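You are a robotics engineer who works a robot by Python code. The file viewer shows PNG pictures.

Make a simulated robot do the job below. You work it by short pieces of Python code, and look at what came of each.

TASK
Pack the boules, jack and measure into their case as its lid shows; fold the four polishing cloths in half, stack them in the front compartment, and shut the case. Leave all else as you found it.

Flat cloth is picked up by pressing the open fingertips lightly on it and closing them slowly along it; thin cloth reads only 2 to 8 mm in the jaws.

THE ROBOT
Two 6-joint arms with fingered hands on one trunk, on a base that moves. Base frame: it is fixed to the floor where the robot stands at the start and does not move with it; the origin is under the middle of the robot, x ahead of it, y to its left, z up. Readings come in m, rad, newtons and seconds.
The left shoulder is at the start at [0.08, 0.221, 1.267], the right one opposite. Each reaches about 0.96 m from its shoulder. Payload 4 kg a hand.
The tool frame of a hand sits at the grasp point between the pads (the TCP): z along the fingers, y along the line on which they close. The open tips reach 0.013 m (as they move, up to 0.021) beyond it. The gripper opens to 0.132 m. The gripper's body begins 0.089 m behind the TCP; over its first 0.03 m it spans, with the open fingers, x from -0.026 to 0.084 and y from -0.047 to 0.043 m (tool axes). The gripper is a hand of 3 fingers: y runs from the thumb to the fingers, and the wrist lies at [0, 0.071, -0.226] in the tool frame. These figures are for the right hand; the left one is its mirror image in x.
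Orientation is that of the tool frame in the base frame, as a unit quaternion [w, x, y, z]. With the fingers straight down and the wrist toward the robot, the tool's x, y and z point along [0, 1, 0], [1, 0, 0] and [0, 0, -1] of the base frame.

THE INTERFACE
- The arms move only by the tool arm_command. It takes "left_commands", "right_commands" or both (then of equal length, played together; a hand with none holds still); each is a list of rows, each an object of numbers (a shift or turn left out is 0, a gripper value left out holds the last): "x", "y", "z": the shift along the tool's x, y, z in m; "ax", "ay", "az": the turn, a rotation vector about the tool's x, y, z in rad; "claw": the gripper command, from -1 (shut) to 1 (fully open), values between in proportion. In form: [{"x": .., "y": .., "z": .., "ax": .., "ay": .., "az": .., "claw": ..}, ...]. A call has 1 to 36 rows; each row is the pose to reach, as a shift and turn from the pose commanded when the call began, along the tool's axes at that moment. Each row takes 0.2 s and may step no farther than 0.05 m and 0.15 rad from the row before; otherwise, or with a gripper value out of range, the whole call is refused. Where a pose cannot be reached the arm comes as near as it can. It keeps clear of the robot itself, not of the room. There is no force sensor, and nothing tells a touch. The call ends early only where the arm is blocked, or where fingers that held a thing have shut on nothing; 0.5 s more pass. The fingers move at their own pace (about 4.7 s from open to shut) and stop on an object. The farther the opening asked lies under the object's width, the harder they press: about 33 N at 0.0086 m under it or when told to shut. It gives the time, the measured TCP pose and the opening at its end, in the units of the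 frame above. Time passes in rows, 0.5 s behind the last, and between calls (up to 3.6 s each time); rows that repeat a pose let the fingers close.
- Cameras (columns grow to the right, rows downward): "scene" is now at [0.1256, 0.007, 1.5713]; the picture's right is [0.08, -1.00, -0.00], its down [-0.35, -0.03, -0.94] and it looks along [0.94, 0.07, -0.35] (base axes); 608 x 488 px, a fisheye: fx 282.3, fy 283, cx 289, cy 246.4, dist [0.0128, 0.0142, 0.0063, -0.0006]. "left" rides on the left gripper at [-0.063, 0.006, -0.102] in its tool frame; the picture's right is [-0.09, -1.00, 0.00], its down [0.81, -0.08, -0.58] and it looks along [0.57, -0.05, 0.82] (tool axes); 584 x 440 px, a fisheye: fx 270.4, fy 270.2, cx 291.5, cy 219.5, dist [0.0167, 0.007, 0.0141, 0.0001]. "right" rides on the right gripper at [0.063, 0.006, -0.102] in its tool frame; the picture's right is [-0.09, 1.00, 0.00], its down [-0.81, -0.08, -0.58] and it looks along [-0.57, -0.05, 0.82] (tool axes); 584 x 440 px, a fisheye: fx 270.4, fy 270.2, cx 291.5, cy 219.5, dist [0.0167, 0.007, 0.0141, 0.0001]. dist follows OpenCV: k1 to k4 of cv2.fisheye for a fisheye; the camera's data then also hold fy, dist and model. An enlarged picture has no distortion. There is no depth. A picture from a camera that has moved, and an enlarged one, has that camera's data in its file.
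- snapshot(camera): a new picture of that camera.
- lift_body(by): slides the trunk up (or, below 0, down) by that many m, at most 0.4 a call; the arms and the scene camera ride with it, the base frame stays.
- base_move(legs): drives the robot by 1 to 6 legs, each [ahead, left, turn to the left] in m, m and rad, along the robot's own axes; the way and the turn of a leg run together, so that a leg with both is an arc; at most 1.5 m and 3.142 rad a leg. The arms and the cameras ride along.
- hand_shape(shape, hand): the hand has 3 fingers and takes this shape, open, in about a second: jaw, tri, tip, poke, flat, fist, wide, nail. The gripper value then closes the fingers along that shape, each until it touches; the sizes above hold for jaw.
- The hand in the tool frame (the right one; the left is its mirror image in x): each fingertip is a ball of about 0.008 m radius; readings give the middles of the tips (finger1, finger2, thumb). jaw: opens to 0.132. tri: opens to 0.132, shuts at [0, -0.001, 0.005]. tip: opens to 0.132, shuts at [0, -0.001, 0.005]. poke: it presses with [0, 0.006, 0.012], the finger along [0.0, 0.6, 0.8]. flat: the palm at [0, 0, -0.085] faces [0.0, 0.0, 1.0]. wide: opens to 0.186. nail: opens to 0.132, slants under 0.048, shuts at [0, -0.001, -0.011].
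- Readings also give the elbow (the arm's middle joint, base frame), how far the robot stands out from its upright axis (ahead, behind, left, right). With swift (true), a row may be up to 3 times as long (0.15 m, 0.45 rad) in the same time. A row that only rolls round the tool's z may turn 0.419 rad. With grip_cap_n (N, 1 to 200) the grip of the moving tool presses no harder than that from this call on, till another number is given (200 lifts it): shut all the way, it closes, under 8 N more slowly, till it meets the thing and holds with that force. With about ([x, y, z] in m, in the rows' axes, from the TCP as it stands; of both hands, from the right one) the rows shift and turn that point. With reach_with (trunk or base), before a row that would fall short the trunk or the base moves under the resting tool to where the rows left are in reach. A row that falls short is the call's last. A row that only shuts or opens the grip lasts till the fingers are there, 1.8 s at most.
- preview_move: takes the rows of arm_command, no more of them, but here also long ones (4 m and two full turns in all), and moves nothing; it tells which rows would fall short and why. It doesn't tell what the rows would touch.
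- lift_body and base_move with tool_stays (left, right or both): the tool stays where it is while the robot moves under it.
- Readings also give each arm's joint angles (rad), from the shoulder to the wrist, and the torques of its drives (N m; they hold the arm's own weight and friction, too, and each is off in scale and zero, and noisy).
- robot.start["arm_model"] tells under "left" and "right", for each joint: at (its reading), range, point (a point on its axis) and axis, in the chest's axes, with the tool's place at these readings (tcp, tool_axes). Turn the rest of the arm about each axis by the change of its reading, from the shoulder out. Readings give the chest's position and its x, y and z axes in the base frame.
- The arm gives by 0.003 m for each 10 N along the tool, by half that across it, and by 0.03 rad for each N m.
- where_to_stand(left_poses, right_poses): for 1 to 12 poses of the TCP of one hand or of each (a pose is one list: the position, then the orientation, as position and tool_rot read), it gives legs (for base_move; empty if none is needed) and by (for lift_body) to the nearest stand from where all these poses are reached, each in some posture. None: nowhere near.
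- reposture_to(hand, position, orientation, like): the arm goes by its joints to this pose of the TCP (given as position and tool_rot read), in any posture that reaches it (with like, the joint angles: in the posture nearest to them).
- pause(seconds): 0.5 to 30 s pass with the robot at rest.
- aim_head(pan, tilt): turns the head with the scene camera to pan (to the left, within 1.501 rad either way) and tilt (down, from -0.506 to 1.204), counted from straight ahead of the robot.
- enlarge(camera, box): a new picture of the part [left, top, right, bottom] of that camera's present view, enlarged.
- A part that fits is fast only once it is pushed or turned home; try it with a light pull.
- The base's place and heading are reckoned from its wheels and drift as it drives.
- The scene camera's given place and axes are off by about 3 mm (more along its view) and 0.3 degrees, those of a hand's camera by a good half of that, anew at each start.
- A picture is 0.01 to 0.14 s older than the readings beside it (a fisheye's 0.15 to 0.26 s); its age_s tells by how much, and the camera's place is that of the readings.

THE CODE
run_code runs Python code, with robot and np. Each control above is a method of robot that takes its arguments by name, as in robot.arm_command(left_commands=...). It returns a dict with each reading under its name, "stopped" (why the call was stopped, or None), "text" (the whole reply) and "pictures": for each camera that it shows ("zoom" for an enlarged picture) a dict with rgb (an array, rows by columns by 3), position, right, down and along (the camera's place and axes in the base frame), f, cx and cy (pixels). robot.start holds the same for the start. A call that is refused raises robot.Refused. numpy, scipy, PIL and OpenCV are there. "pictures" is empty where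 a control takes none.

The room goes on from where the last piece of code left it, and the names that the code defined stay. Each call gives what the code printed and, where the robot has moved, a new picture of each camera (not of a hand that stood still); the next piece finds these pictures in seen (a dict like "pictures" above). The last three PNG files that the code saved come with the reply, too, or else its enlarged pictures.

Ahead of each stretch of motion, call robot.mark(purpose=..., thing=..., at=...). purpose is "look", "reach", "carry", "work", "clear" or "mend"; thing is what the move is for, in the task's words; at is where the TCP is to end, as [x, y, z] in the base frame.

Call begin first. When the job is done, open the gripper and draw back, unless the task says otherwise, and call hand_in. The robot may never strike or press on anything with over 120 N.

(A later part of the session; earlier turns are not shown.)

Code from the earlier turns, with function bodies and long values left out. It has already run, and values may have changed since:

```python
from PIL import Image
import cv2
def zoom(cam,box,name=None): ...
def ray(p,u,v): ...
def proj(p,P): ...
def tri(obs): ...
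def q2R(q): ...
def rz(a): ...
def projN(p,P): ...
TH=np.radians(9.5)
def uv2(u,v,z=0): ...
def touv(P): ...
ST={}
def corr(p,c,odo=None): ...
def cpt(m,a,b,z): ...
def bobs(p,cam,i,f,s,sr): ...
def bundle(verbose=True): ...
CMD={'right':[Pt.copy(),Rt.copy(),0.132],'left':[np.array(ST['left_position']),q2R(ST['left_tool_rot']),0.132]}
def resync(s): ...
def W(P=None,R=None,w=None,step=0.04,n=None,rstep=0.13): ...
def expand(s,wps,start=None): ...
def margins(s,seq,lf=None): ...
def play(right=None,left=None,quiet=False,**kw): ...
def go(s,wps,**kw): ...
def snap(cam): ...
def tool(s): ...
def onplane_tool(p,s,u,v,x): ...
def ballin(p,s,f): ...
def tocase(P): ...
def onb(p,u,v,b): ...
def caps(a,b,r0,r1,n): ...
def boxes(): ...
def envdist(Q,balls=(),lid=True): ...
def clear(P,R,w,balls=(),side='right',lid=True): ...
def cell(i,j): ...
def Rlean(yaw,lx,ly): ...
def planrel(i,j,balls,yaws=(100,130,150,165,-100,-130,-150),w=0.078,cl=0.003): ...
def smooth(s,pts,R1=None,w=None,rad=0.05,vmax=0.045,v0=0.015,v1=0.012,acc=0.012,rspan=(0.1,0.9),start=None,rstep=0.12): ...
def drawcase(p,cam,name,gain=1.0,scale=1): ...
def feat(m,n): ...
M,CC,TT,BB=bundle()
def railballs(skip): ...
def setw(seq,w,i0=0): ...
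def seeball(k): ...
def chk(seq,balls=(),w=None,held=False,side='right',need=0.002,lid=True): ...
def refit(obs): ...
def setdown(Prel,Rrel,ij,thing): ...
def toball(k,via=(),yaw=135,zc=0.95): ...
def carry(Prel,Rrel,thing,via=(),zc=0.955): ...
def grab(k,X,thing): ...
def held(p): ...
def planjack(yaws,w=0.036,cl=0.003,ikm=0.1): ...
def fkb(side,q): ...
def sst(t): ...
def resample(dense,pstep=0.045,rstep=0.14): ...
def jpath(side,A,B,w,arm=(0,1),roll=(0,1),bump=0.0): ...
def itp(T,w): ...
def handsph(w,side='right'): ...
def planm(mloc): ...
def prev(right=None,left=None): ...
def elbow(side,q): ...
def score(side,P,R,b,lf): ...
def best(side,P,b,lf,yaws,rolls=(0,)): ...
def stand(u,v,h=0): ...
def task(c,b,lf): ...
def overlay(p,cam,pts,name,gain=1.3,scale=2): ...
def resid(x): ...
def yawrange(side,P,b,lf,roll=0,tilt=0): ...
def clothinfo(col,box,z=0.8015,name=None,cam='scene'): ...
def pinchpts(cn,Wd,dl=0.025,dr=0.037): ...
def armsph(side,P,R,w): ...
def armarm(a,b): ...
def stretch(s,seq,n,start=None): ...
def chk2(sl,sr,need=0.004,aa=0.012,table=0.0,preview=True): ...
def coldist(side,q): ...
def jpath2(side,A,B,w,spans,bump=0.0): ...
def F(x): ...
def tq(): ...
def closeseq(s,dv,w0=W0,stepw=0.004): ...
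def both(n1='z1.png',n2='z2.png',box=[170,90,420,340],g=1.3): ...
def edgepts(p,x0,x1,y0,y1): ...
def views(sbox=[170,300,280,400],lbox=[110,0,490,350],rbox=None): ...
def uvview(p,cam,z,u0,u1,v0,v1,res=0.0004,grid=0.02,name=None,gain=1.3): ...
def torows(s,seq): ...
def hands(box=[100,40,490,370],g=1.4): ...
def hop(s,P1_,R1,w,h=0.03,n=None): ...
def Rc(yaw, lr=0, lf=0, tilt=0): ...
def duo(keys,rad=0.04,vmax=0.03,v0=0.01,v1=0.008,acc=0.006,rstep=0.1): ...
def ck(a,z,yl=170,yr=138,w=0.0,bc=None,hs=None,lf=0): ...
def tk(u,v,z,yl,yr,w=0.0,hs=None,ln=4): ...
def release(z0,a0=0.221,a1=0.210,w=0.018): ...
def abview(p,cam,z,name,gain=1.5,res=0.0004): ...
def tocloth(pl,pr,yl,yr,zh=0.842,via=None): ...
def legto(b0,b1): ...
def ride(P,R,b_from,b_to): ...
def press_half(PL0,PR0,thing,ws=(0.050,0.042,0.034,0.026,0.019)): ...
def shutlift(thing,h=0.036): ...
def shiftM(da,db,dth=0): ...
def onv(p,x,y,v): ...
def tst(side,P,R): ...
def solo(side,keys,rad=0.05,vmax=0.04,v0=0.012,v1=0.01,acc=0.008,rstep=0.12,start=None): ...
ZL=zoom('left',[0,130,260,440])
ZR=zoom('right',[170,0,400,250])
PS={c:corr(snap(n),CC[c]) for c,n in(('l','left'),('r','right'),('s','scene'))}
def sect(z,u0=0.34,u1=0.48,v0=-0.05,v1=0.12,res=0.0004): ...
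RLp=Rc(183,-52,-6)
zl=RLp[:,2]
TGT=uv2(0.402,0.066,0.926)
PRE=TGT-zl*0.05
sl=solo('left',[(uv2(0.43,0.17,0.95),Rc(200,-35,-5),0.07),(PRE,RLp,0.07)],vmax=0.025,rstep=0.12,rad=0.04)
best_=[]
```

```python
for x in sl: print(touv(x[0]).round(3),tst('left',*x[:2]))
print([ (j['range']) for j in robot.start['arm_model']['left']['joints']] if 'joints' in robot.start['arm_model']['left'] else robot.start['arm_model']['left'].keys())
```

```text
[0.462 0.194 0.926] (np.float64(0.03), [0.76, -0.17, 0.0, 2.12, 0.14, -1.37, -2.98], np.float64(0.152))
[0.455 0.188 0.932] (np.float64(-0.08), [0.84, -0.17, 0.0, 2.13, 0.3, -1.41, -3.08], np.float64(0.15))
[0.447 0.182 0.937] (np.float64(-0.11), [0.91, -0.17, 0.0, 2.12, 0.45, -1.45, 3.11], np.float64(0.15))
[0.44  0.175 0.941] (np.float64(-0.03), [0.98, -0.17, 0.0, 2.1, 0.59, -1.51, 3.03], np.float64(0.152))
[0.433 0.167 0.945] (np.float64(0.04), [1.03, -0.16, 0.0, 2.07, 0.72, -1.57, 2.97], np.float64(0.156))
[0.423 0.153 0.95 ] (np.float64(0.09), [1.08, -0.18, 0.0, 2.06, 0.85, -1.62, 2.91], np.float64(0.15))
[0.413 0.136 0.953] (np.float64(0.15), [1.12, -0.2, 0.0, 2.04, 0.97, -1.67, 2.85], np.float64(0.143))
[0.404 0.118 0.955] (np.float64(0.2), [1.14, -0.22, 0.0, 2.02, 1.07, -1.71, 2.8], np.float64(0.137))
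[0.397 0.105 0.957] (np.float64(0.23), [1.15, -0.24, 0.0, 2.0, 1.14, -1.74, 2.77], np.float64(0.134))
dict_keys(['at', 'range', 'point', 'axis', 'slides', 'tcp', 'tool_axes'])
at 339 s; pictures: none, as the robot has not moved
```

```python
PR_,RR_,_=CMD['right']; off=TGT-PR_
for dl in(10,18,26):
  for u,v in((0.58,-0.14),(0.62,-0.12),(0.60,-0.17)):
    Q=rz(np.radians(dl)); Pr=uv2(u,v,1.09); T=Pr+Q@off
    o=[tst('right',Pr,Q@RR_)[0]]
    for ln,lf in((-50,0),(-50,-12),(-40,-8)):
        R=Q@Rc(180,ln,lf); a=tst('left',T,R); b=tst('left',T-R[:,2]*0.05,R); o.append((a[1][6] if a[1] else None,b[1][6] if b[1] else None))
    print(dl,u,v,o)
```

```text
10 0.58 -0.14 [np.float64(0.46), (-2.92, -2.95), (-3.03, -3.08), (-2.79, -2.86)]
10 0.62 -0.12 [np.float64(0.51), (-2.96, -2.97), (-3.08, -3.1), (-2.87, -2.9)]
10 0.6 -0.17 [np.float64(0.48), (-2.82, -2.86), (-2.88, -2.95), (-2.67, -2.74)]
18 0.58 -0.14 [np.float64(0.5), (-2.72, -2.79), (-2.69, -2.84), (-2.49, -2.6)]
18 0.62 -0.12 [np.float64(0.56), (-2.78, -2.82), (-2.81, -2.89), (-2.6, -2.68)]
18 0.6 -0.17 [np.float64(0.52), (-2.59, -2.67), (-2.47, -2.64), (-2.35, -2.46)]
26 0.58 -0.14 [np.float64(0.54), (-2.43, -2.56), (-2.12, -2.39), (-2.13, -2.27)]
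26 0.62 -0.12 [np.float64(0.59), (-2.52, -2.62), (-2.35, -2.54), (-2.28, -2.39)]
26 0.6 -0.17 [np.float64(0.55), (-2.27, -2.41), (-1.9, -2.13), (-2.01, -2.14)]
at 339 s; pictures: none, as the robot has not moved
```

```python
Q=rz(np.radians(18)); Pr=uv2(0.58,-0.14,1.09); TGT=Pr+Q@off; RLp=Q@Rc(180,-48,0); PRE=TGT-RLp[:,2]*0.055
sr=solo('right',[(Pr,Q@RR_,0.0)],vmax=0.024,v0=0.004,v1=0.003,acc=0.002)
sl=solo('left',[(uv2(0.51,0.08,0.95),Rc(212,-25,-3),0.07),(PRE,RLp,0.07)],vmax=0.03,v0=0.006,v1=0.005,acc=0.004,rstep=0.12,rad=0.06)
sl=[tuple(CMD['left'])]*2+stretch('left',sl,len(sr))
print(len(sl),len(sr),np.round(margins('left',sl),2),[tst('left',*x[:2])[1][6] for x in sl[::3]]); chk2(sl,sr,need=0.004)
robot.mark(purpose="mend", thing="blue polishing cloth", at=TGT.tolist())
r=play(left=sl,right=sr)
ZL=zoom('left',[130,60,470,400]); Image.fromarray(np.clip(ZL['rgb']*1.3,0,255).astype(np.uint8)).save('z1.png')
ZR=zoom('right',[190,0,440,250]); Image.fromarray(np.clip(ZR['rgb']*1.7,0,255).astype(np.uint8)).save('z2.png')
ZS=zoom('scene',[175,240,285,350]); Image.fromarray(np.clip(ZS['rgb']*1.3,0,255).astype(np.uint8)).save('z3.png')
print(touv(TGT))
```

```text
21 19 [0.13 0.13 0.14 0.14 0.15 0.16 0.17 0.18 0.19 0.21 0.23 0.24 0.25 0.26 0.26 0.26 0.26 0.25 0.25 0.24 0.24] [-2.87, -2.86, -2.84, -2.79, -2.75, -2.74, -2.75]
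rows 21  min clearance 0.2891 (row 20.0)  ik margin 0.13
rows 21  min clearance 0.2459 (row 18.0)  ik margin 0.13
arm-arm 0.026 (row 0) lowest 0.9041
right t 343.3 pos [0.595, -0.0418, 1.0894] err mm [-0.2  0.6 -0.6] ang [ 0.007  0.005 -0.002] w 0.0036 q [-0.618, 0.305, 0.0, 1.986, -0.295, -1.508, -2.108] chest z 1.4367
left t 343.3 pos [0.553, 0.024, 0.963] err mm [0.4 1.9 0.2] ang [-0.001  0.002 -0.002] w 0.0686 q [0.278, -0.25, 0.0, 2.077, 0.583, -0.953, -2.759] chest z 1.4367
[ 0.5613 -0.1082  0.926 ]
at 343 s; pictures: scene, right, left, z1.png, z2.png, z3.png
```

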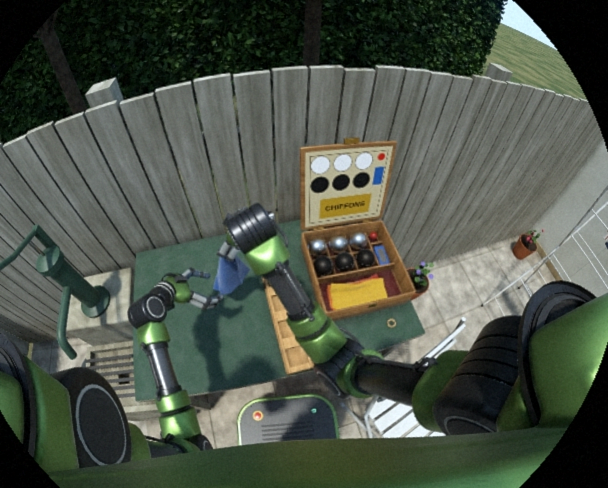

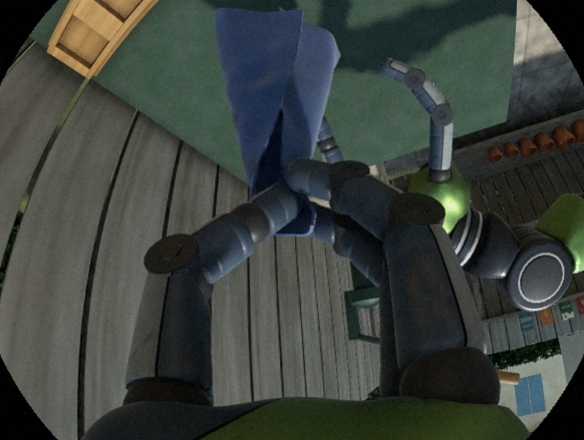

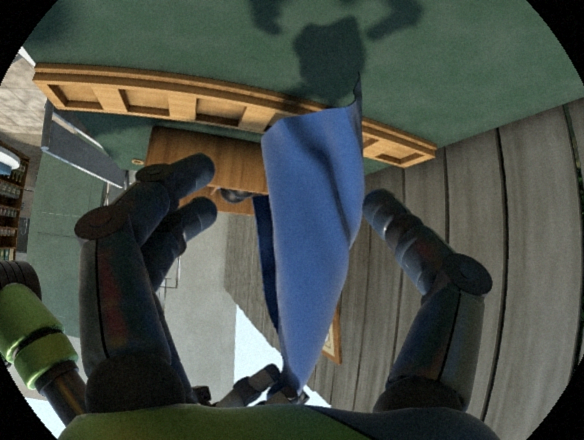

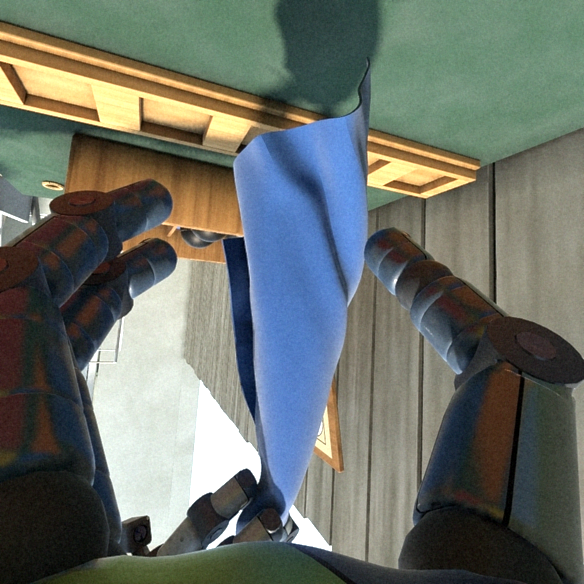

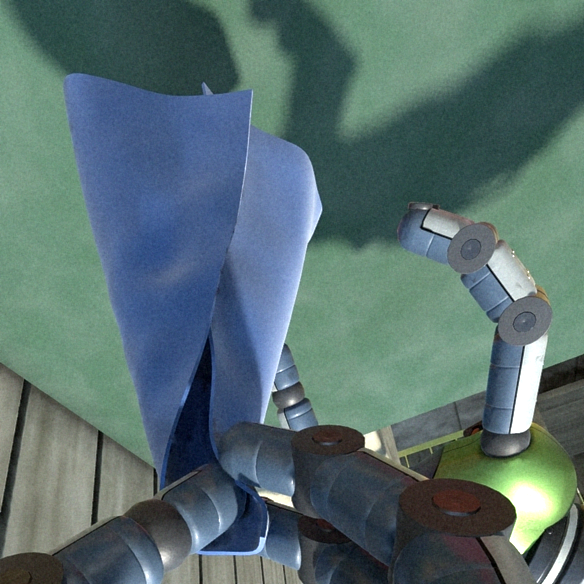

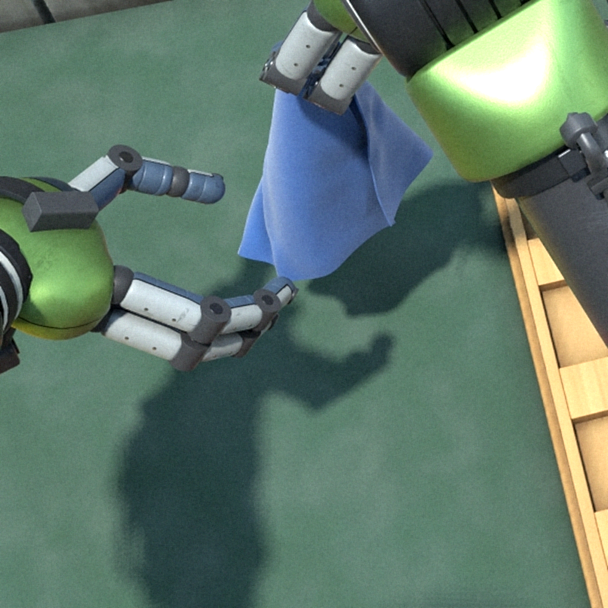

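```python
cR=corr(ZR,CC['r']); cL=corr(ZL,CC['l']); cS=corr(ZS,CC['s'])
def T_(n,ob):
    X,e=tri(ob); print(n,touv(X).round(4),e,'d',np.linalg.norm(X-CMD['right'][0]).round(3),'tool',(RLp.T@(X-CMD['left'][0])).round(4)); return X
Ca=T_('Ca',[(cR,251,90),(cL,224,238)]); T_('Ca3',[(cR,251,90),(cL,224,238),(cS,393,226)])
tipb=T_('tip',[(cR,322,210),(cS,238,254)]); print(proj(cL,tipb))
for pl2 in[(234,158),(250,141),(262,133),(300,127),(340,118),(357,108)]:
    o,d=ray(cL,*pl2); 
    print(pl2,[ (np.round(proj(cS,o+d*t)).tolist(),np.round(proj(cR,o+d*t)).tolist()) for t in(0.13,0.15,0.17,0.19)])
```

```text
Ca [ 0.5513 -0.1553  0.943 ] [0.0002, 0.0002] d 0.151 tool [0.0405 0.024  0.0746]
Ca3 [ 0.5516 -0.1565  0.9432] [0.0012, 0.0005, 0.0012] d 0.15 tool [0.0415 0.0242 0.0754]
tip [ 0.5561 -0.0742  0.9185] [0.0156, 0.0156] d 0.185 tool [-0.0283 -0.0055  0.0348]
[289.5416 142.3719]
(234, 158) [([258.0, 293.0], [359.0, 238.0]), ([290.0, 286.0], [336.0, 200.0]), ([322.0, 279.0], [311.0, 159.0]), ([353.0, 273.0], [284.0, 114.0])]
(250, 141) [([252.0, 292.0], [351.0, 242.0]), ([284.0, 285.0], [327.0, 207.0]), ([315.0, 278.0], [302.0, 168.0]), ([344.0, 272.0], [274.0, 127.0])]
(262, 133) [([249.0, 290.0], [345.0, 247.0]), ([279.0, 283.0], [321.0, 213.0]), ([309.0, 276.0], [295.0, 177.0]), ([338.0, 269.0], [267.0, 138.0])]
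(300, 127) [([238.0, 276.0], [326.0, 265.0]), ([267.0, 267.0], [300.0, 236.0]), ([295.0, 258.0], [272.0, 206.0]), ([322.0, 250.0], [243.0, 175.0])]
(340, 118) [([224.0, 264.0], [311.0, 284.0]), ([251.0, 254.0], [284.0, 260.0]), ([277.0, 243.0], [255.0, 235.0]), ([302.0, 234.0], [226.0, 210.0])]
(357, 108) [([218.0, 262.0], [307.0, 290.0]), ([244.0, 251.0], [280.0, 268.0]), ([269.0, 241.0], [252.0, 245.0]), ([293.0, 231.0], [223.0, 221.0])]
at 343 s; pictures: none, as the robot has not moved
```

```python
PR_,RR_,_=CMD['right']; Q=rz(np.radians(-30)); Ca2=PR_+Q@(Ca-PR_); print(touv(Ca2))
THB=np.array([0,-0.0425,0.004])
def tcp_for(thumb,R,w): return thumb-R@np.array([0,-(w/2+0.0085),0.004])
th1=Ca2+uv2(0.000,0.032,0.022)
PRE=tcp_for(th1,RLp,0.07); VIA=tcp_for(Ca2+uv2(-0.002,0.075,0.022),RLp,0.07)
sr=solo('right',[(PR_+[0,0,1e-4],Q@RR_,0.0)],rstep=0.065)
sl=solo('left',[(VIA,RLp,0.07),(PRE,RLp,0.07)],vmax=0.013,v0=0.005,v1=0.004,acc=0.003,rad=0.025)
sl=stretch('left',sl,len(sr)+2)
print(len(sl),len(sr),np.round(margins('left',sl),2)); chk2(sl,sr,need=0.004)
robot.mark(purpose="mend", thing="blue polishing cloth", at=PRE.tolist())
r=play(left=sl,right=sr)
ZL=zoom('left',[250,90,470,330]); Image.fromarray(np.clip(ZL['rgb']*1.6,0,255).astype(np.uint8)).save('z1.png')
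ZR=zoom('right',[210,0,400,170]); Image.fromarray(np.clip(ZR['rgb']*1.7,0,255).astype(np.uint8)).save('z2.png')
ZS=zoom('scene',[190,245,270,325]); Image.fromarray(np.clip(ZS['rgb']*1.3,0,255).astype(np.uint8)).save('z3.png')
```

```text
[ 0.5475 -0.1389  0.943 ]
11 9 [0.24 0.24 0.24 0.24 0.24 0.27 0.31 0.35 0.37 0.37 0.38]
rows 11  min clearance 0.2433 (row 10.0)  ik margin 0.24
rows 11  min clearance 0.2522 (row 0.0)  ik margin 0.27
arm-arm 0.080 (row 10) lowest 0.9430
right t 346.1 pos [0.5951, -0.0416, 1.09] err mm [-0.1  0.8 -0.1] ang [0.004 0.002 0.002] w 0.0036 q [-0.763, 0.346, 0.0, 1.929, -0.712, -1.742, -1.655] chest z 1.4367
left t 346.1 pos [0.5182, -0.0305, 0.9682] err mm [0.5 2.  0.6] ang [-0.001  0.004 -0.002] w 0.0686 q [0.103, -0.375, 0.0, 2.189, 0.426, -0.857, -2.58] chest z 1.4367
at 346 s; pictures: scene, right, left, z1.png, z2.png, z3.png
```

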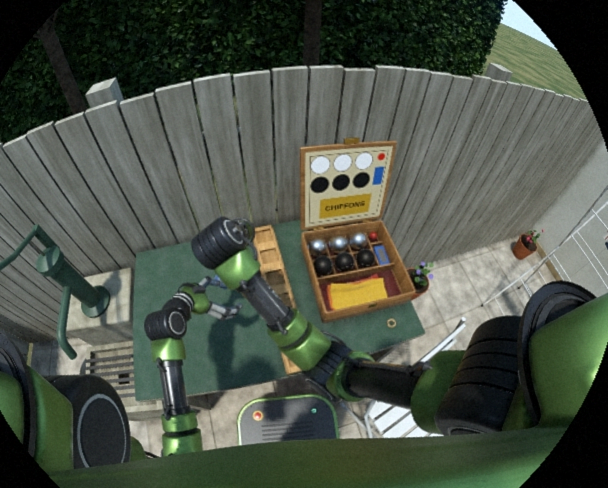

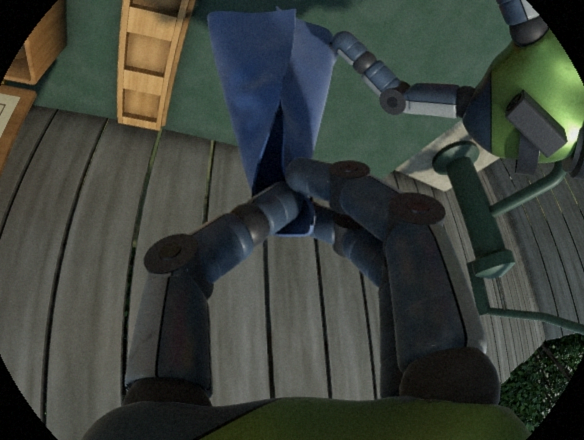

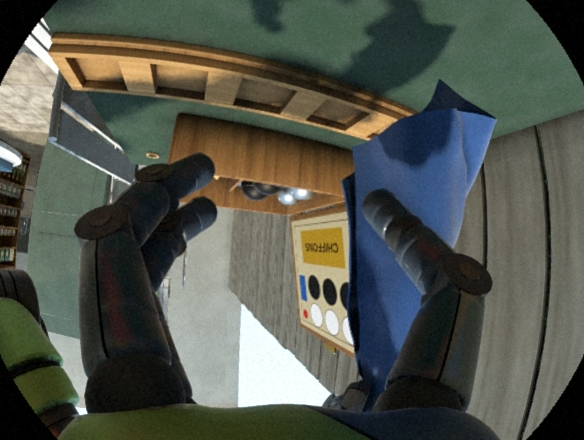

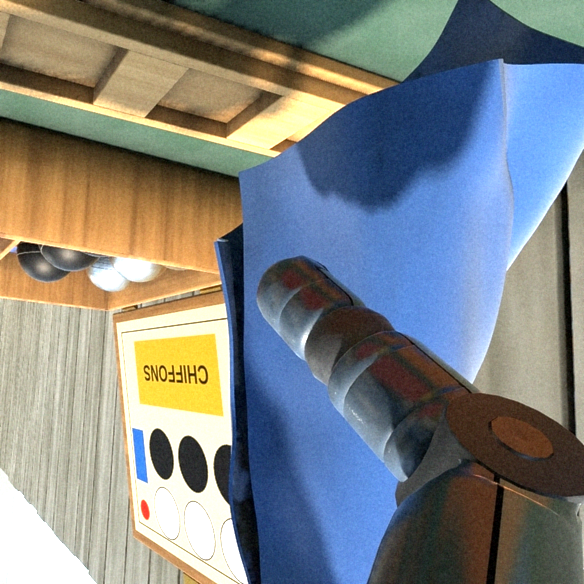

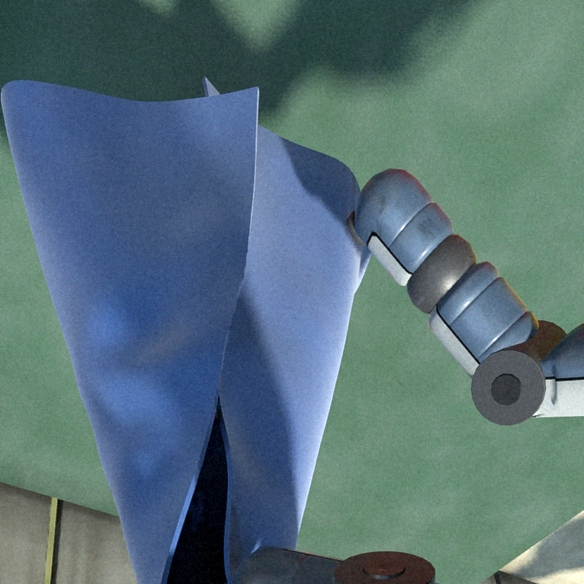

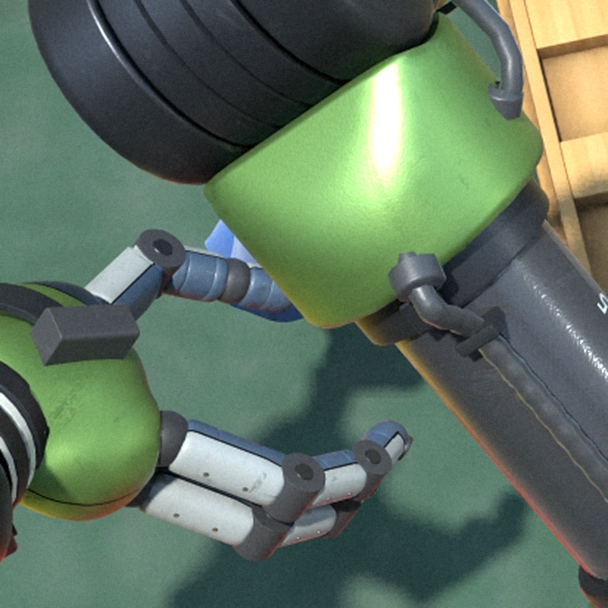

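```python
cR=corr(ZR,CC['r']); cL=corr(ZL,CC['l'])
Ca=T_('Ca',[(cR,258,88),(cL,216,241)]); Cb=T_('Cb',[(cR,205,77),(cL,239,173)]); NB=T_('NB',[(cR,350,168),(cL,380,90)])
thumb=np.array(ST['left_position'])+q2R(ST['left_tool_rot'])@np.array(ST['left_fingertips'][2]); print('thumb',touv(thumb),proj(cR,thumb),proj(cL,thumb))
T_('thumb seen',[(cR,392,204),(cL,291,292)])
def edge3(pL,polyR):
    o,d=ray(cL,*pL); best=None
    for t in np.arange(0.08,0.26,0.0005):
        X=o+d*t; q=proj(cR,X); P_=np.array(polyR,float); x=np.interp(q[1],P_[:,1],P_[:,0]); e=abs(q[0]-x)+(1e3 if not(P_[0,1]-5<q[1]<P_[-1,1]) else 0)
        if best is None or e<best[0]: best=(e,X)
    return touv(best[1]).round(4),round(best[0],1)
poly=[(258,88),(256,180),(247,265),(232,330),(217,400)]
for pL in[(223,290),(231,350),(236,410),(232,480)]: print(pL,edge3(pL,poly))
```

```text
Ca [ 0.5486 -0.143   0.9431] [0.0003, 0.0003] d 0.15 tool [ 0.007  -0.0334  0.0444]
Cb [ 0.5611 -0.1507  0.9157] [0.0003, 0.0003] d 0.176 tool [-0.0059 -0.0429  0.071 ]
NB [ 0.563  -0.0979  0.9121] [0.002, 0.002] d 0.184 tool [-0.0418 -0.0611  0.0365]
thumb [ 0.548  -0.1046  0.9653] [392.3665 211.4687] [299.2195 295.8178]
thumb seen [ 0.5467 -0.1056  0.9646] [0.0003, 0.0003] d 0.134 tool [-0.0013 -0.0431  0.0032]
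(223, 290) (array([ 0.5515, -0.1429,  0.9581]), np.float64(0.2))
(231, 350) (array([ 0.5551, -0.1427,  0.9763]), np.float64(0.7))
(236, 410) (array([ 0.5585, -0.1439,  0.9944]), np.float64(0.9))
(232, 480) (array([ 0.5604, -0.1473,  1.0159]), np.float64(0.6))
at 346 s; pictures: none, as the robot has not moved
```

```python
ap=CMD['right'][0]; n_=np.cross(Cb-ap,NB-ap); n_/=np.linalg.norm(n_); n_=n_*np.sign(-touv(n_)[0]); print(touv(n_))
for dl in(18,30,40):
    R=rz(np.radians(dl))@Rc(180,-50,0); P=tcp_for(uv2(0.5605,-0.150,0.9575),R,0.07); S=handsph(0.07,'left'); S=S[(S[:,1]<-0.03)&(S[:,2]>-0.075)&(abs(S[:,0])<0.005)]
    X=P+S[:,:3]@R.T; print(dl,tst('left',P,R),np.round(((X-ap)@n_-S[:,3])*1000,0),[touv(x).round(3).tolist() for x in X[::4]])
```

```text
[-0.9935  0.0434  0.105 ]
18 (np.float64(0.44), [-0.04, -0.34, 0.0, 2.12, 0.3, -0.76, -2.4], np.float64(0.121)) [-3. -3. -3. -3. -3. -3. -3. -4. -4. -4.  5. 13. 22.] [[0.56, -0.15, 0.958], [0.562, -0.129, 0.974], [0.563, -0.108, 0.991], [0.538, -0.096, 1.007]]
30 (np.float64(0.42), [-0.21, -0.38, 0.0, 2.15, -0.19, -0.73, -1.85], np.float64(0.134)) [-3. -2. -1.  0.  1.  2.  3.  4.  5.  5. 14. 23. 33.] [[0.56, -0.15, 0.958], [0.557, -0.129, 0.974], [0.554, -0.108, 0.991], [0.528, -0.101, 1.007]]
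40 (np.float64(0.42), [-0.37, -0.37, 0.0, 2.14, -0.56, -0.85, -1.43], np.float64(0.149)) [-3. -1.  1.  3.  5.  7.  8. 10. 12. 12. 21. 31. 40.] [[0.56, -0.15, 0.958], [0.554, -0.13, 0.974], [0.547, -0.11, 0.991], [0.52, -0.108, 1.007]]
at 346 s; pictures: none, as the robot has not moved
```

```python
RLq=rz(np.radians(27))@Rc(180,-49,0)
ks=[(tcp_for(uv2(0.5575,-0.122,0.960),RLq,0.07),RLq,0.07),(tcp_for(uv2(0.5605,-0.143,0.958),RLq,0.07),RLq,0.07),(tcp_for(uv2(0.5615,-0.158,0.957),RLq,0.07),RLq,0.07)]
s1=solo('left',ks,vmax=0.009,v0=0.005,v1=0.004,acc=0.002,rad=0.012,rstep=0.05)
chk2(s1,[tuple(CMD['right'])],need=0.004)
robot.mark(purpose="mend", thing="blue polishing cloth", at=s1[-1][0].tolist())
r=play(left=s1,grip_cap_n=10)
ZL=zoom('left',[250,90,470,330]); Image.fromarray(np.clip(ZL['rgb']*1.8,0,255).astype(np.uint8)).save('z1.png')
ZR=zoom('right',[210,0,400,170]); Image.fromarray(np.clip(ZR['rgb']*1.7,0,255).astype(np.uint8)).save('z2.png')
```

```text
rows 9  min clearance 0.1827 (row 8.0)  ik margin 0.38
rows 9  min clearance 0.2699 (row 0.0)  ik margin 0.27
arm-arm 0.046 (row 8) lowest 0.9393
left t 348.8 pos [0.5437, -0.0846, 0.9601] err mm [0.6 2.  0.5] ang [ 0.001  0.001 -0.001] w 0.0686 q [-0.209, -0.351, 0.0, 2.14, -0.117, -0.749, -1.95] chest z 1.4367
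at 349 s; pictures: scene, left, z1.png, z2.png
```

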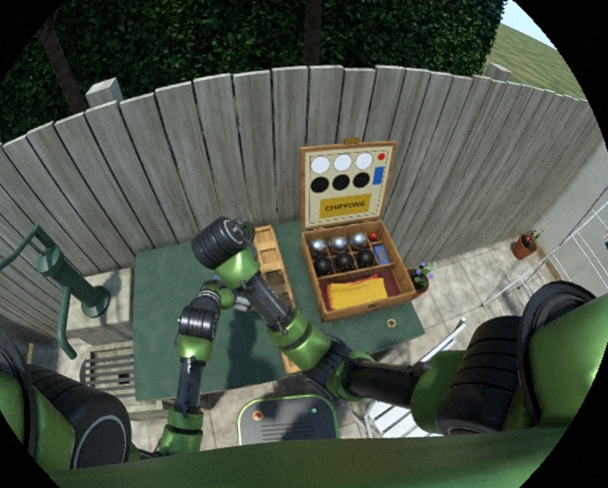

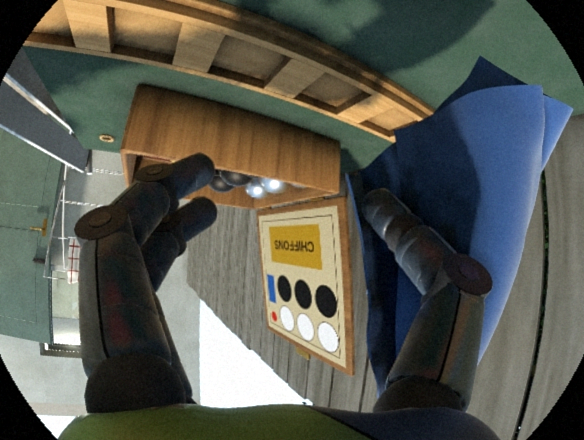

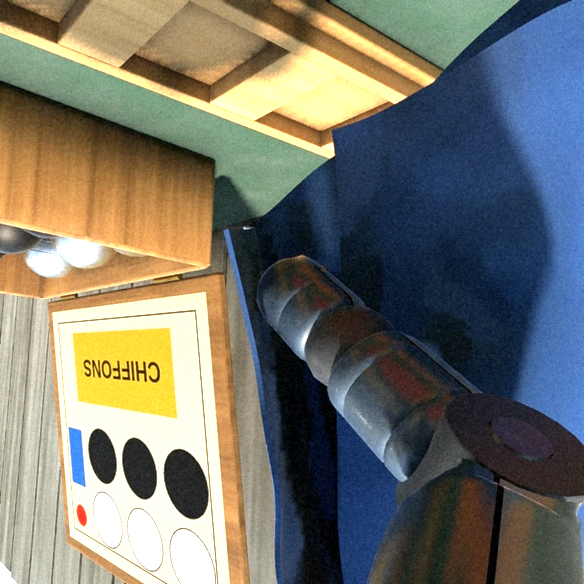

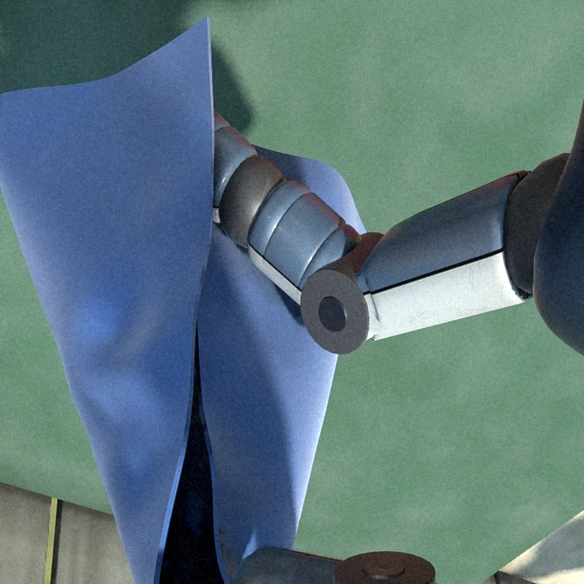

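```python
ws=[0.064,0.058,0.052,0.046,0.040,0.034,0.028,0.022,0.016,0.010,0.0,0.0]
t0=np.array([0.5615,-0.158,0.957]); t1=np.array([0.554,-0.165,0.956])
s2=[(tcp_for(uv2(*(t0+(t1-t0)*min(1,(i+1)/6))),RLq,max(w,0.004)),RLq,w) for i,w in enumerate(ws)]
chk2(s2,[tuple(CMD['right'])],need=0.004)
r=play(left=s2,grip_cap_n=10); tq()
ZL=zoom('left',[180,90,420,330]); Image.fromarray(np.clip(ZL['rgb']*1.8,0,255).astype(np.uint8)).save('z1.png')
ZR=zoom('right',[190,0,400,190]); Image.fromarray(np.clip(ZR['rgb']*1.7,0,255).astype(np.uint8)).save('z2.png')
```

```text
rows 12  min clearance 0.1842 (row 0.0)  ik margin 0.43
rows 12  min clearance 0.2699 (row 0.0)  ik margin 0.27
arm-arm 0.038 (row 10) lowest 0.9383
left t 352.1 pos [0.564, -0.0735, 0.9591] err mm [0.6 1.6 0.5] ang [ 0.001  0.001 -0.001] w 0.0 q [-0.154, -0.3, 0.0, 2.1, -0.045, -0.754, -2.028] chest z 1.4367
torques L [-0.03, 4.03, 0.15, 7.85, 0.06, 0.85, 0.17] R [1.98, 14.47, 1.23, 6.97, -0.05, 0.27, 0.19]
tips L [[-0.0118, 0.0056, 0.0059], [0.0128, 0.005, 0.0053], [0.0001, -0.0088, 0.004]] R [[0.0117, 0.0054, 0.0036], [-0.0121, 0.0073, 0.0032], [0.0007, -0.0045, 0.0016]]
at 353 s; pictures: scene, left, z1.png, z2.png
```

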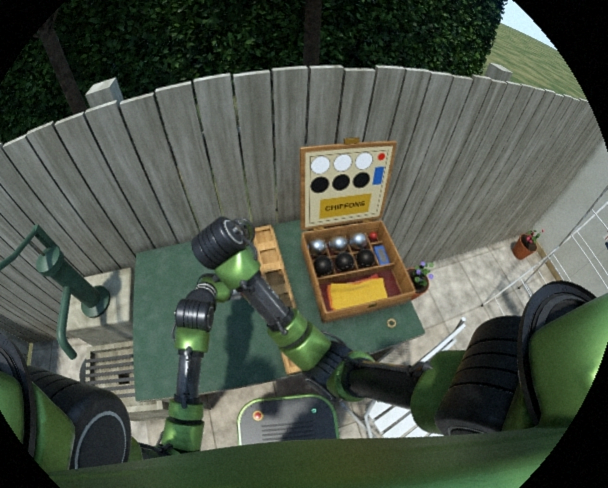

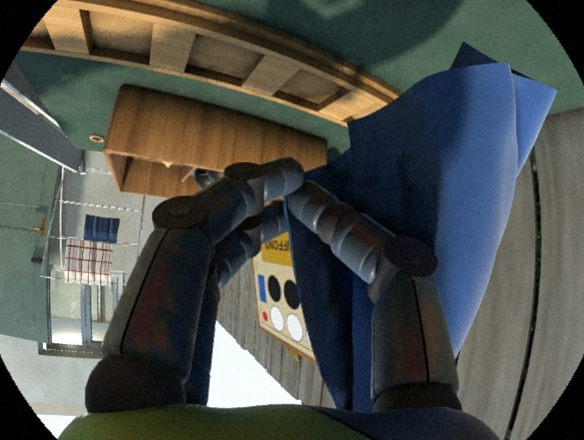

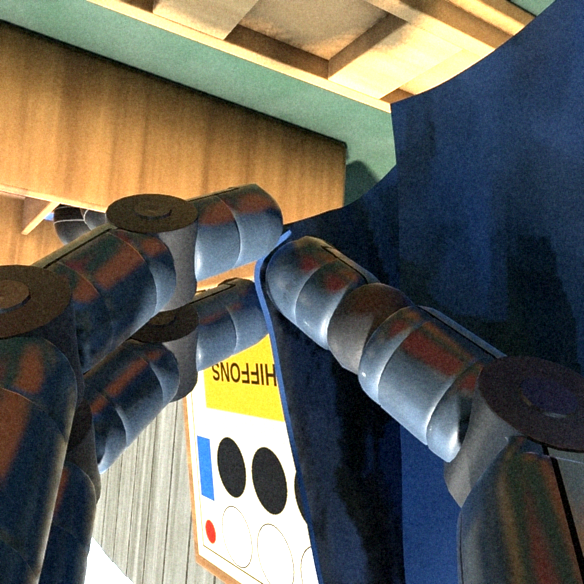

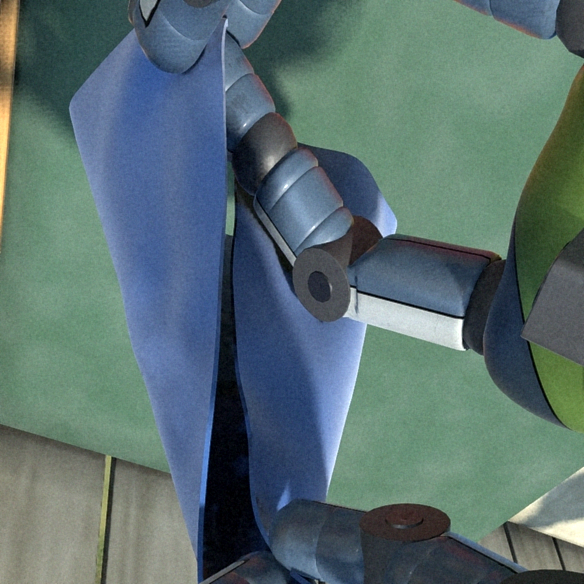

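```python
print(touv(CMD['left'][0]),np.linalg.norm(CMD['left'][0]-CMD['right'][0]))
Q=rz(np.radians(-12))
keys=[(uv2(0.555,-0.085,0.967),uv2(0.60,-0.14,1.072),rz(np.radians(22))@Rc(180,-42,0),Rc(98,22,-18),0.0),
      (uv2(0.60,-0.018,0.992),uv2(0.62,-0.137,1.037),rz(np.radians(16))@Rc(180,-22,0),Rc(62,25,-14),0.0),
      (uv2(0.63,0.0,1.01),uv2(0.63,-0.135,1.01),Rc(192,-4,-4),Rc(35,26,-10),0.0)]
sl,sr=duo(keys,vmax=0.014,v0=0.004,v1=0.003,acc=0.002,rad=0.04,rstep=0.1)
print(len(sl),np.round([np.linalg.norm(a[0]-b[0]) for a,b in zip(sl,sr)],3)); print(np.round(margins('left',sl),2),np.round(margins('right',sr),2)); print([tst('left',*x[:2])[1][6] for x in sl[::3]])
chk2(sl,sr,need=0.004)
robot.mark(purpose="mend", thing="blue polishing cloth", at=sr[-1][0].tolist())
r=play(left=sl,right=sr); hands([100,20,490,410],1.5)
ZS=zoom('scene',[150,220,290,360]); Image.fromarray(np.clip(ZS['rgb']*1.3,0,255).astype(np.uint8)).save('z3.png')
```

```text
[ 0.5433 -0.1671  0.9586] 0.13916842838816745
23 [0.137 0.135 0.132 0.13  0.127 0.125 0.123 0.121 0.12  0.119 0.119 0.119 0.119 0.12  0.121 0.123 0.125 0.127 0.128 0.13  0.132 0.134 0.135]
[0.46 0.46 0.45 0.45 0.45 0.44 0.44 0.44 0.44 0.44 0.44 0.41 0.38 0.35 0.32 0.29 0.26 0.24 0.22 0.19 0.17 0.16 0.14] [ 0.26  0.24  0.22  0.2   0.17  0.15  0.12  0.09  0.06  0.02 -0.02 -0.07 -0.1  -0.13 -0.15 -0.17 -0.18 -0.2  -0.22 -0.23 -0.23 -0.23 -0.23]
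[-2.06, -2.19, -2.36, -2.53, -2.62, -2.71, -2.78, -2.85]
rows 23  min clearance 0.2104 (row 0.0)  ik margin 0.14
rows 23  min clearance 0.1904 (row 22.0)  ik margin -0.23
Traceback (most recent call last):
  File "code161", line 8, in <module>
    chk2(sl,sr,need=0.004)
    ~~~~^^^^^^^^^^^^^^^^^^
  File "code70", line 24, in chk2
    chk(sl,IN,side='left',need=need); chk(sr,IN,side='right',need=need)
                                      ~~~^^^^^^^^^^^^^^^^^^^^^^^^^^^^^^
  File "code33", line 8, in chk
    print(s); assert min(cl)>=need and mg>0.02 and b>0, 'path check failed'
                     ^^^^^^^^^^^^^^^^^^^^^^^^^^^^^^^^^
AssertionError: path check failed
at 353 s; pictures: none, as the robot has not moved
```

```python
print(tst('right',*sr[-1][:2]))
for yaw in(35,55,75):
    for ln,lf in((10,-25),(20,-30),(25,-40),(10,-40),(0,-20)):
        print(yaw,ln,lf,[tst('right',uv2(u,-0.135,z),Rc(yaw,ln,lf))[0] for u,z in((0.63,1.01),(0.53,0.90),(0.42,0.83))])
```

```text
(np.float64(-0.23), [-0.5, 0.67, 0.0, 1.21, 0.19, -2.23, -0.26], np.float64(0.367))
35 10 -25 [np.float64(-0.18), np.float64(-0.04), np.float64(0.08)]
35 20 -30 [np.float64(-0.07), np.float64(0.12), np.float64(0.27)]
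35 25 -40 [np.float64(0.11), np.float64(0.34), np.float64(0.52)]
35 10 -40 [np.float64(-0.0), np.float64(0.17), np.float64(0.29)]
35 0 -20 [np.float64(-0.26), np.float64(-0.16), np.float64(-0.08)]
55 10 -25 [np.float64(-0.12), np.float64(-0.0), np.float64(0.08)]
55 20 -30 [np.float64(-0.0), np.float64(0.16), np.float64(0.28)]
55 25 -40 [np.float64(0.18), np.float64(0.37), np.float64(0.5)]
55 10 -40 [np.float64(0.05), np.float64(0.18), np.float64(0.25)]
55 0 -20 [np.float64(-0.2), np.float64(-0.13), np.float64(-0.08)]
75 10 -25 [np.float64(0.0), np.float64(0.09), np.float64(0.13)]
75 20 -30 [np.float64(0.12), np.float64(0.26), np.float64(0.33)]
75 25 -40 [np.float64(0.3), np.float64(0.46), np.float64(0.53)]
75 10 -40 [np.float64(0.17), np.float64(0.25), np.float64(0.26)]
75 0 -20 [np.float64(-0.08), np.float64(-0.03), np.float64(-0.03)]
at 353 s; pictures: none, as the robot has not moved
```

```python
keys=[(uv2(0.557,-0.08,0.965),uv2(0.60,-0.14,1.072),rz(np.radians(22))@Rc(180,-42,0),Rc(105,23,-26),0.0),
      (uv2(0.60,-0.016,0.990),uv2(0.62,-0.137,1.037),rz(np.radians(16))@Rc(180,-22,0),Rc(82,24,-33),0.0),
      (uv2(0.63,0.0,1.01),uv2(0.63,-0.135,1.01),Rc(192,-4,-6),Rc(62,25,-37),0.0)]
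sl,sr=duo(keys,vmax=0.014,v0=0.004,v1=0.003,acc=0.002,rad=0.04,rstep=0.1)
print(len(sl),np.round([np.linalg.norm(a[0]-b[0]) for a,b in zip(sl,sr)],3)); print(np.round(margins('left',sl),2),np.round(margins('right',sr),2)); print([tst('left',*x[:2])[1][6] for x in sl[::3]])
chk2(sl,sr,need=0.004)
robot.mark(purpose="mend", thing="blue polishing cloth", at=sr[-1][0].tolist())
r=play(left=sl,right=sr); hands([100,20,490,410],1.5)
ZS=zoom('scene',[150,220,290,360]); Image.fromarray(np.clip(ZS['rgb']*1.3,0,255).astype(np.uint8)).save('z3.png')
```

```text
22 [0.137 0.135 0.133 0.13  0.128 0.126 0.124 0.123 0.122 0.122 0.122 0.123 0.123 0.124 0.125 0.126 0.128 0.13  0.131 0.133 0.134 0.135]
[0.46 0.46 0.46 0.45 0.45 0.45 0.44 0.44 0.45 0.45 0.43 0.39 0.35 0.32 0.29 0.27 0.24 0.22 0.19 0.18 0.16 0.15] [0.27 0.26 0.26 0.25 0.24 0.24 0.23 0.22 0.22 0.21 0.2  0.19 0.18 0.18 0.18 0.18 0.17 0.17 0.16 0.16 0.17 0.17]
[-2.06, -2.19, -2.36, -2.53, -2.65, -2.73, -2.81, -2.85]
rows 22  min clearance 0.2104 (row 0.0)  ik margin 0.15
rows 22  min clearance 0.2260 (row 21.0)  ik margin 0.16
arm-arm 0.039 (row 0) lowest 0.9386
right t 359.1 pos [0.6436, -0.0288, 1.0096] err mm [-0.   0.4 -0.4] ang [ 0.004 -0.001 -0.007] w 0.0036 q [-0.642, 0.356, 0.0, 1.672, -0.311, -1.845, -0.572] chest z 1.4367
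left t 359.1 pos [0.6221, 0.1054, 1.0098] err mm [ 0.7  1.4 -0.2] ang [-0.003  0.002  0.   ] w 0.0 q [0.066, 0.129, 0.0, 2.035, -0.136, -1.382, -2.854] chest z 1.4367
at 360 s; pictures: scene, right, left, z1.png, z2.png, z3.png
```

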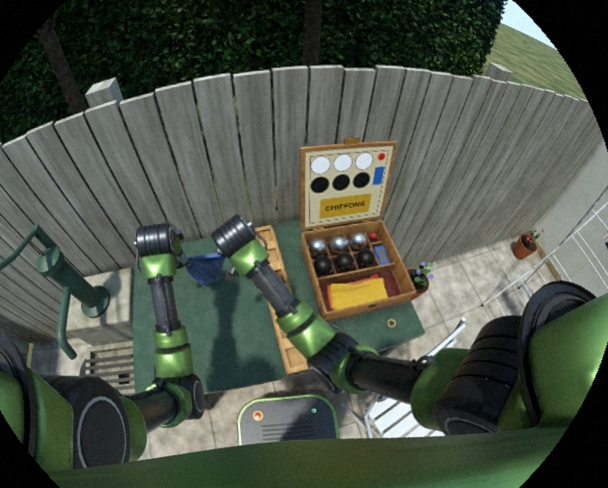

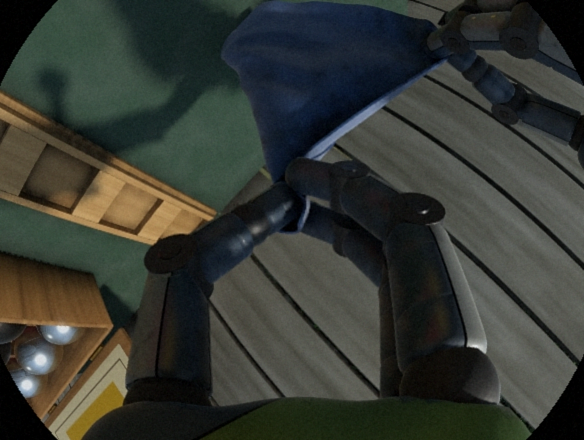

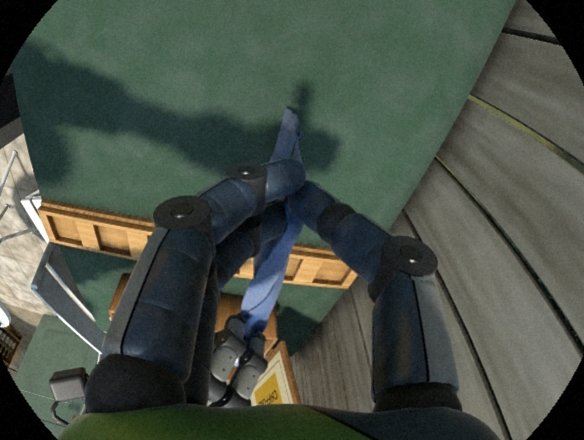

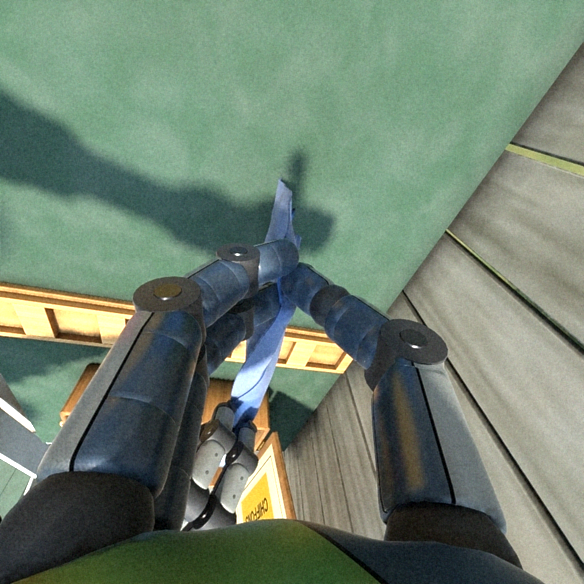

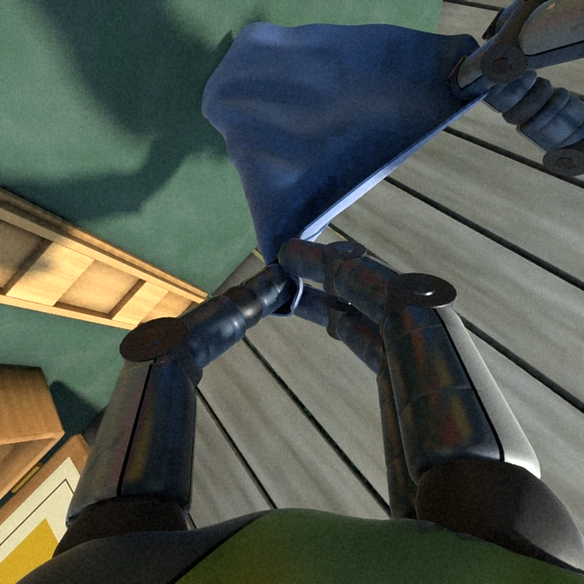

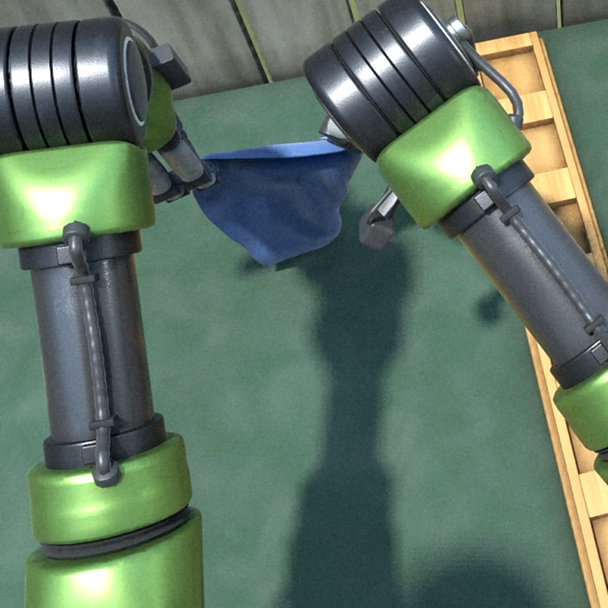

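```python
def planeview(p,cam,u,v0=-0.2,v1=0.08,z0=0.78,z1=1.04,res=0.0005,gain=2.0):
    p=corr(p,CC[cam]); Z,V=np.meshgrid(np.arange(z1,z0,-res),np.arange(v1,v0,-res),indexing='ij'); P=np.stack([np.full_like(Z,u),V,Z],-1)@rz(TH).T
    x,y=projN(p,P); im=np.clip(cv2.remap(np.ascontiguousarray(p['rgb']),x.astype(np.float32),y.astype(np.float32),cv2.INTER_CUBIC)*gain,0,255).astype(np.uint8); ov=im.copy()
    for z in np.arange(z0,z1,0.02): j=int(round((z1-z)/res)); cv2.line(ov,(0,j),(im.shape[1],j),(255,255,255),1); cv2.putText(im,'%d'%round(z*100),(2,j-2),0,0.4,(255,255,255),1)
    for v in np.arange(v0,v1,0.02): j=int(round((v1-v)/res)); cv2.line(ov,(j,0),(j,im.shape[0]),(255,255,255),1); cv2.putText(im,'%d'%round(v*100),(j+2,12),0,0.4,(255,255,255),1)
    return cv2.addWeighted(im,0.85,ov,0.15,0)
ZR=zoom('right',[200,0,470,220]); ZS=zoom('scene',[180,240,245,305]); ZL=zoom('left',[225,90,345,340])
Image.fromarray(np.hstack([planeview(ZR,'r',0.63,gain=2.4),planeview(ZS,'s',0.63,gain=1.5)])).save('z1.png')
Image.fromarray(np.clip(ZL['rgb']*1.6,0,255).astype(np.uint8)).save('z2.png')
Image.fromarray(np.clip(zoom('left',[262,95,322,175])['rgb']*1.6,0,255).astype(np.uint8)).save('z3.png')
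```

```text
at 360 s; pictures: z1.png, z2.png, z3.png
```

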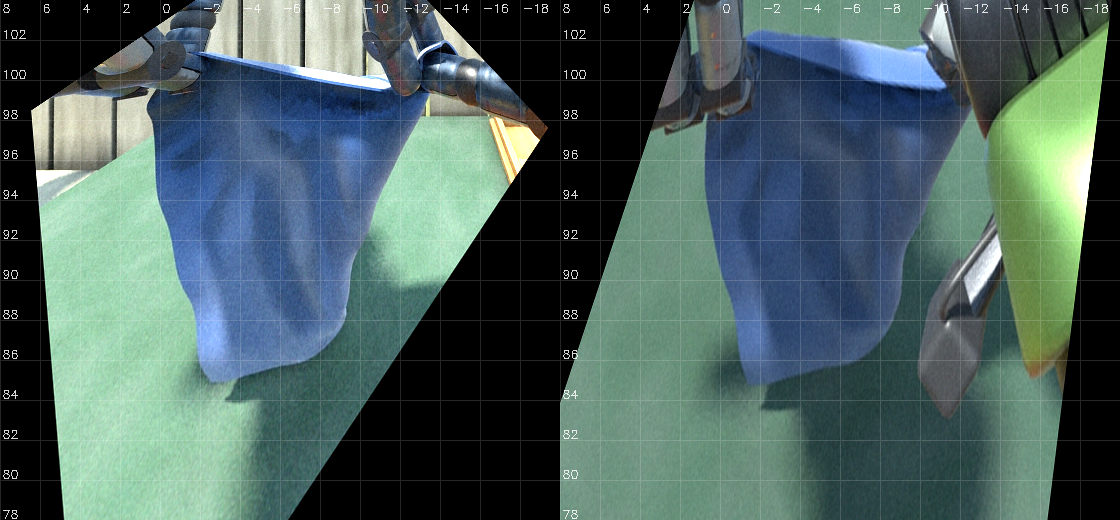

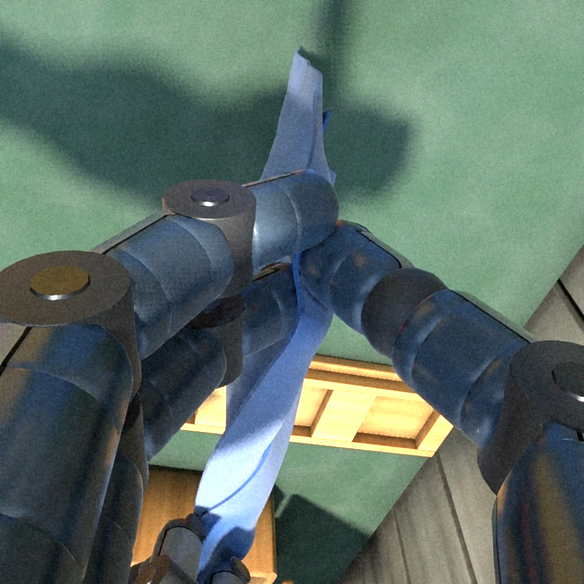

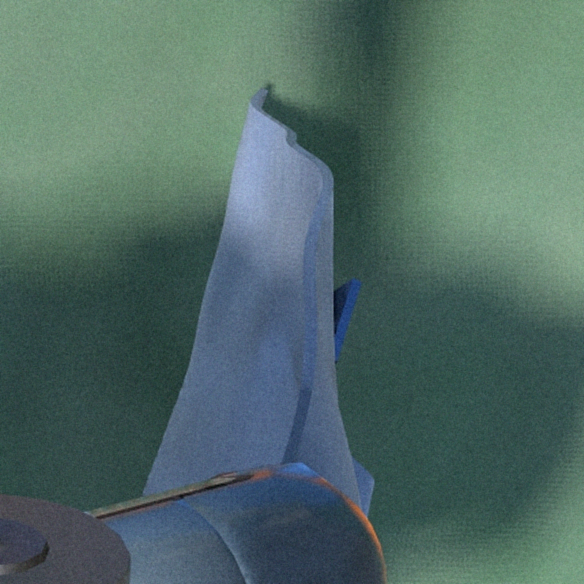

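```python
keys=[(uv2(0.63,-0.004,1.045),uv2(0.63,-0.135,1.012),Rc(193,-8,-8),Rc(62,28,-37),0.0),
      (uv2(0.63,-0.024,1.092),uv2(0.63,-0.135,1.015),Rc(194,-12,-10),Rc(62,32,-37),0.0)]
sl,sr=duo(keys,vmax=0.014,v0=0.004,v1=0.004,acc=0.003,rad=0.04,rstep=0.1)
print(len(sl),np.round([np.linalg.norm(a[0]-b[0]) for a,b in zip(sl,sr)],3)); print(np.round(margins('left',sl),2),np.round(margins('right',sr),2))
chk2(sl,sr,need=0.004)
robot.mark(purpose="mend", thing="blue polishing cloth", at=sl[-1][0].tolist())
r=play(left=sl,right=sr)
def look3(u=0.63):
    global ZR,ZS,ZL
    ZR=zoom('right',[170,0,500,240]); ZS=zoom('scene',[175,225,260,310]); ZL=zoom('left',[190,60,390,360])
    Image.fromarray(np.hstack([planeview(ZR,'r',u,z1=1.1,gain=2.4),planeview(ZS,'s',u,z1=1.1,gain=1.5)])).save('z1.png')
    Image.fromarray(np.clip(ZL['rgb']*1.6,0,255).astype(np.uint8)).save('z2.png')
look3()
```

```text
11 [0.135 0.134 0.134 0.133 0.133 0.132 0.133 0.133 0.134 0.134 0.135]
[0.15 0.16 0.17 0.18 0.19 0.2  0.21 0.22 0.23 0.24 0.24] [0.17 0.18 0.18 0.19 0.2  0.2  0.21 0.21 0.22 0.22 0.22]
rows 11  min clearance 0.3736 (row 10.0)  ik margin 0.15
rows 11  min clearance 0.2247 (row 10.0)  ik margin 0.17
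arm-arm 0.067 (row 0) lowest 0.9944
right t 362.7 pos [0.6435, -0.0282, 1.0161] err mm [-0.1  1.   1.1] ang [-0.     0.    -0.003] w 0.0033 q [-0.592, 0.326, 0.0, 1.717, -0.185, -1.792, -0.593] chest z 1.4367
left t 362.7 pos [0.6254, 0.0818, 1.0892] err mm [ 0.1  1.5 -2.8] ang [-0.004  0.     0.003] w 0.0 q [0.075, 0.204, 0.0, 2.18, -0.052, -1.539, -2.765] chest z 1.4367
at 363 s; pictures: scene, right, left, z1.png, z2.png
```

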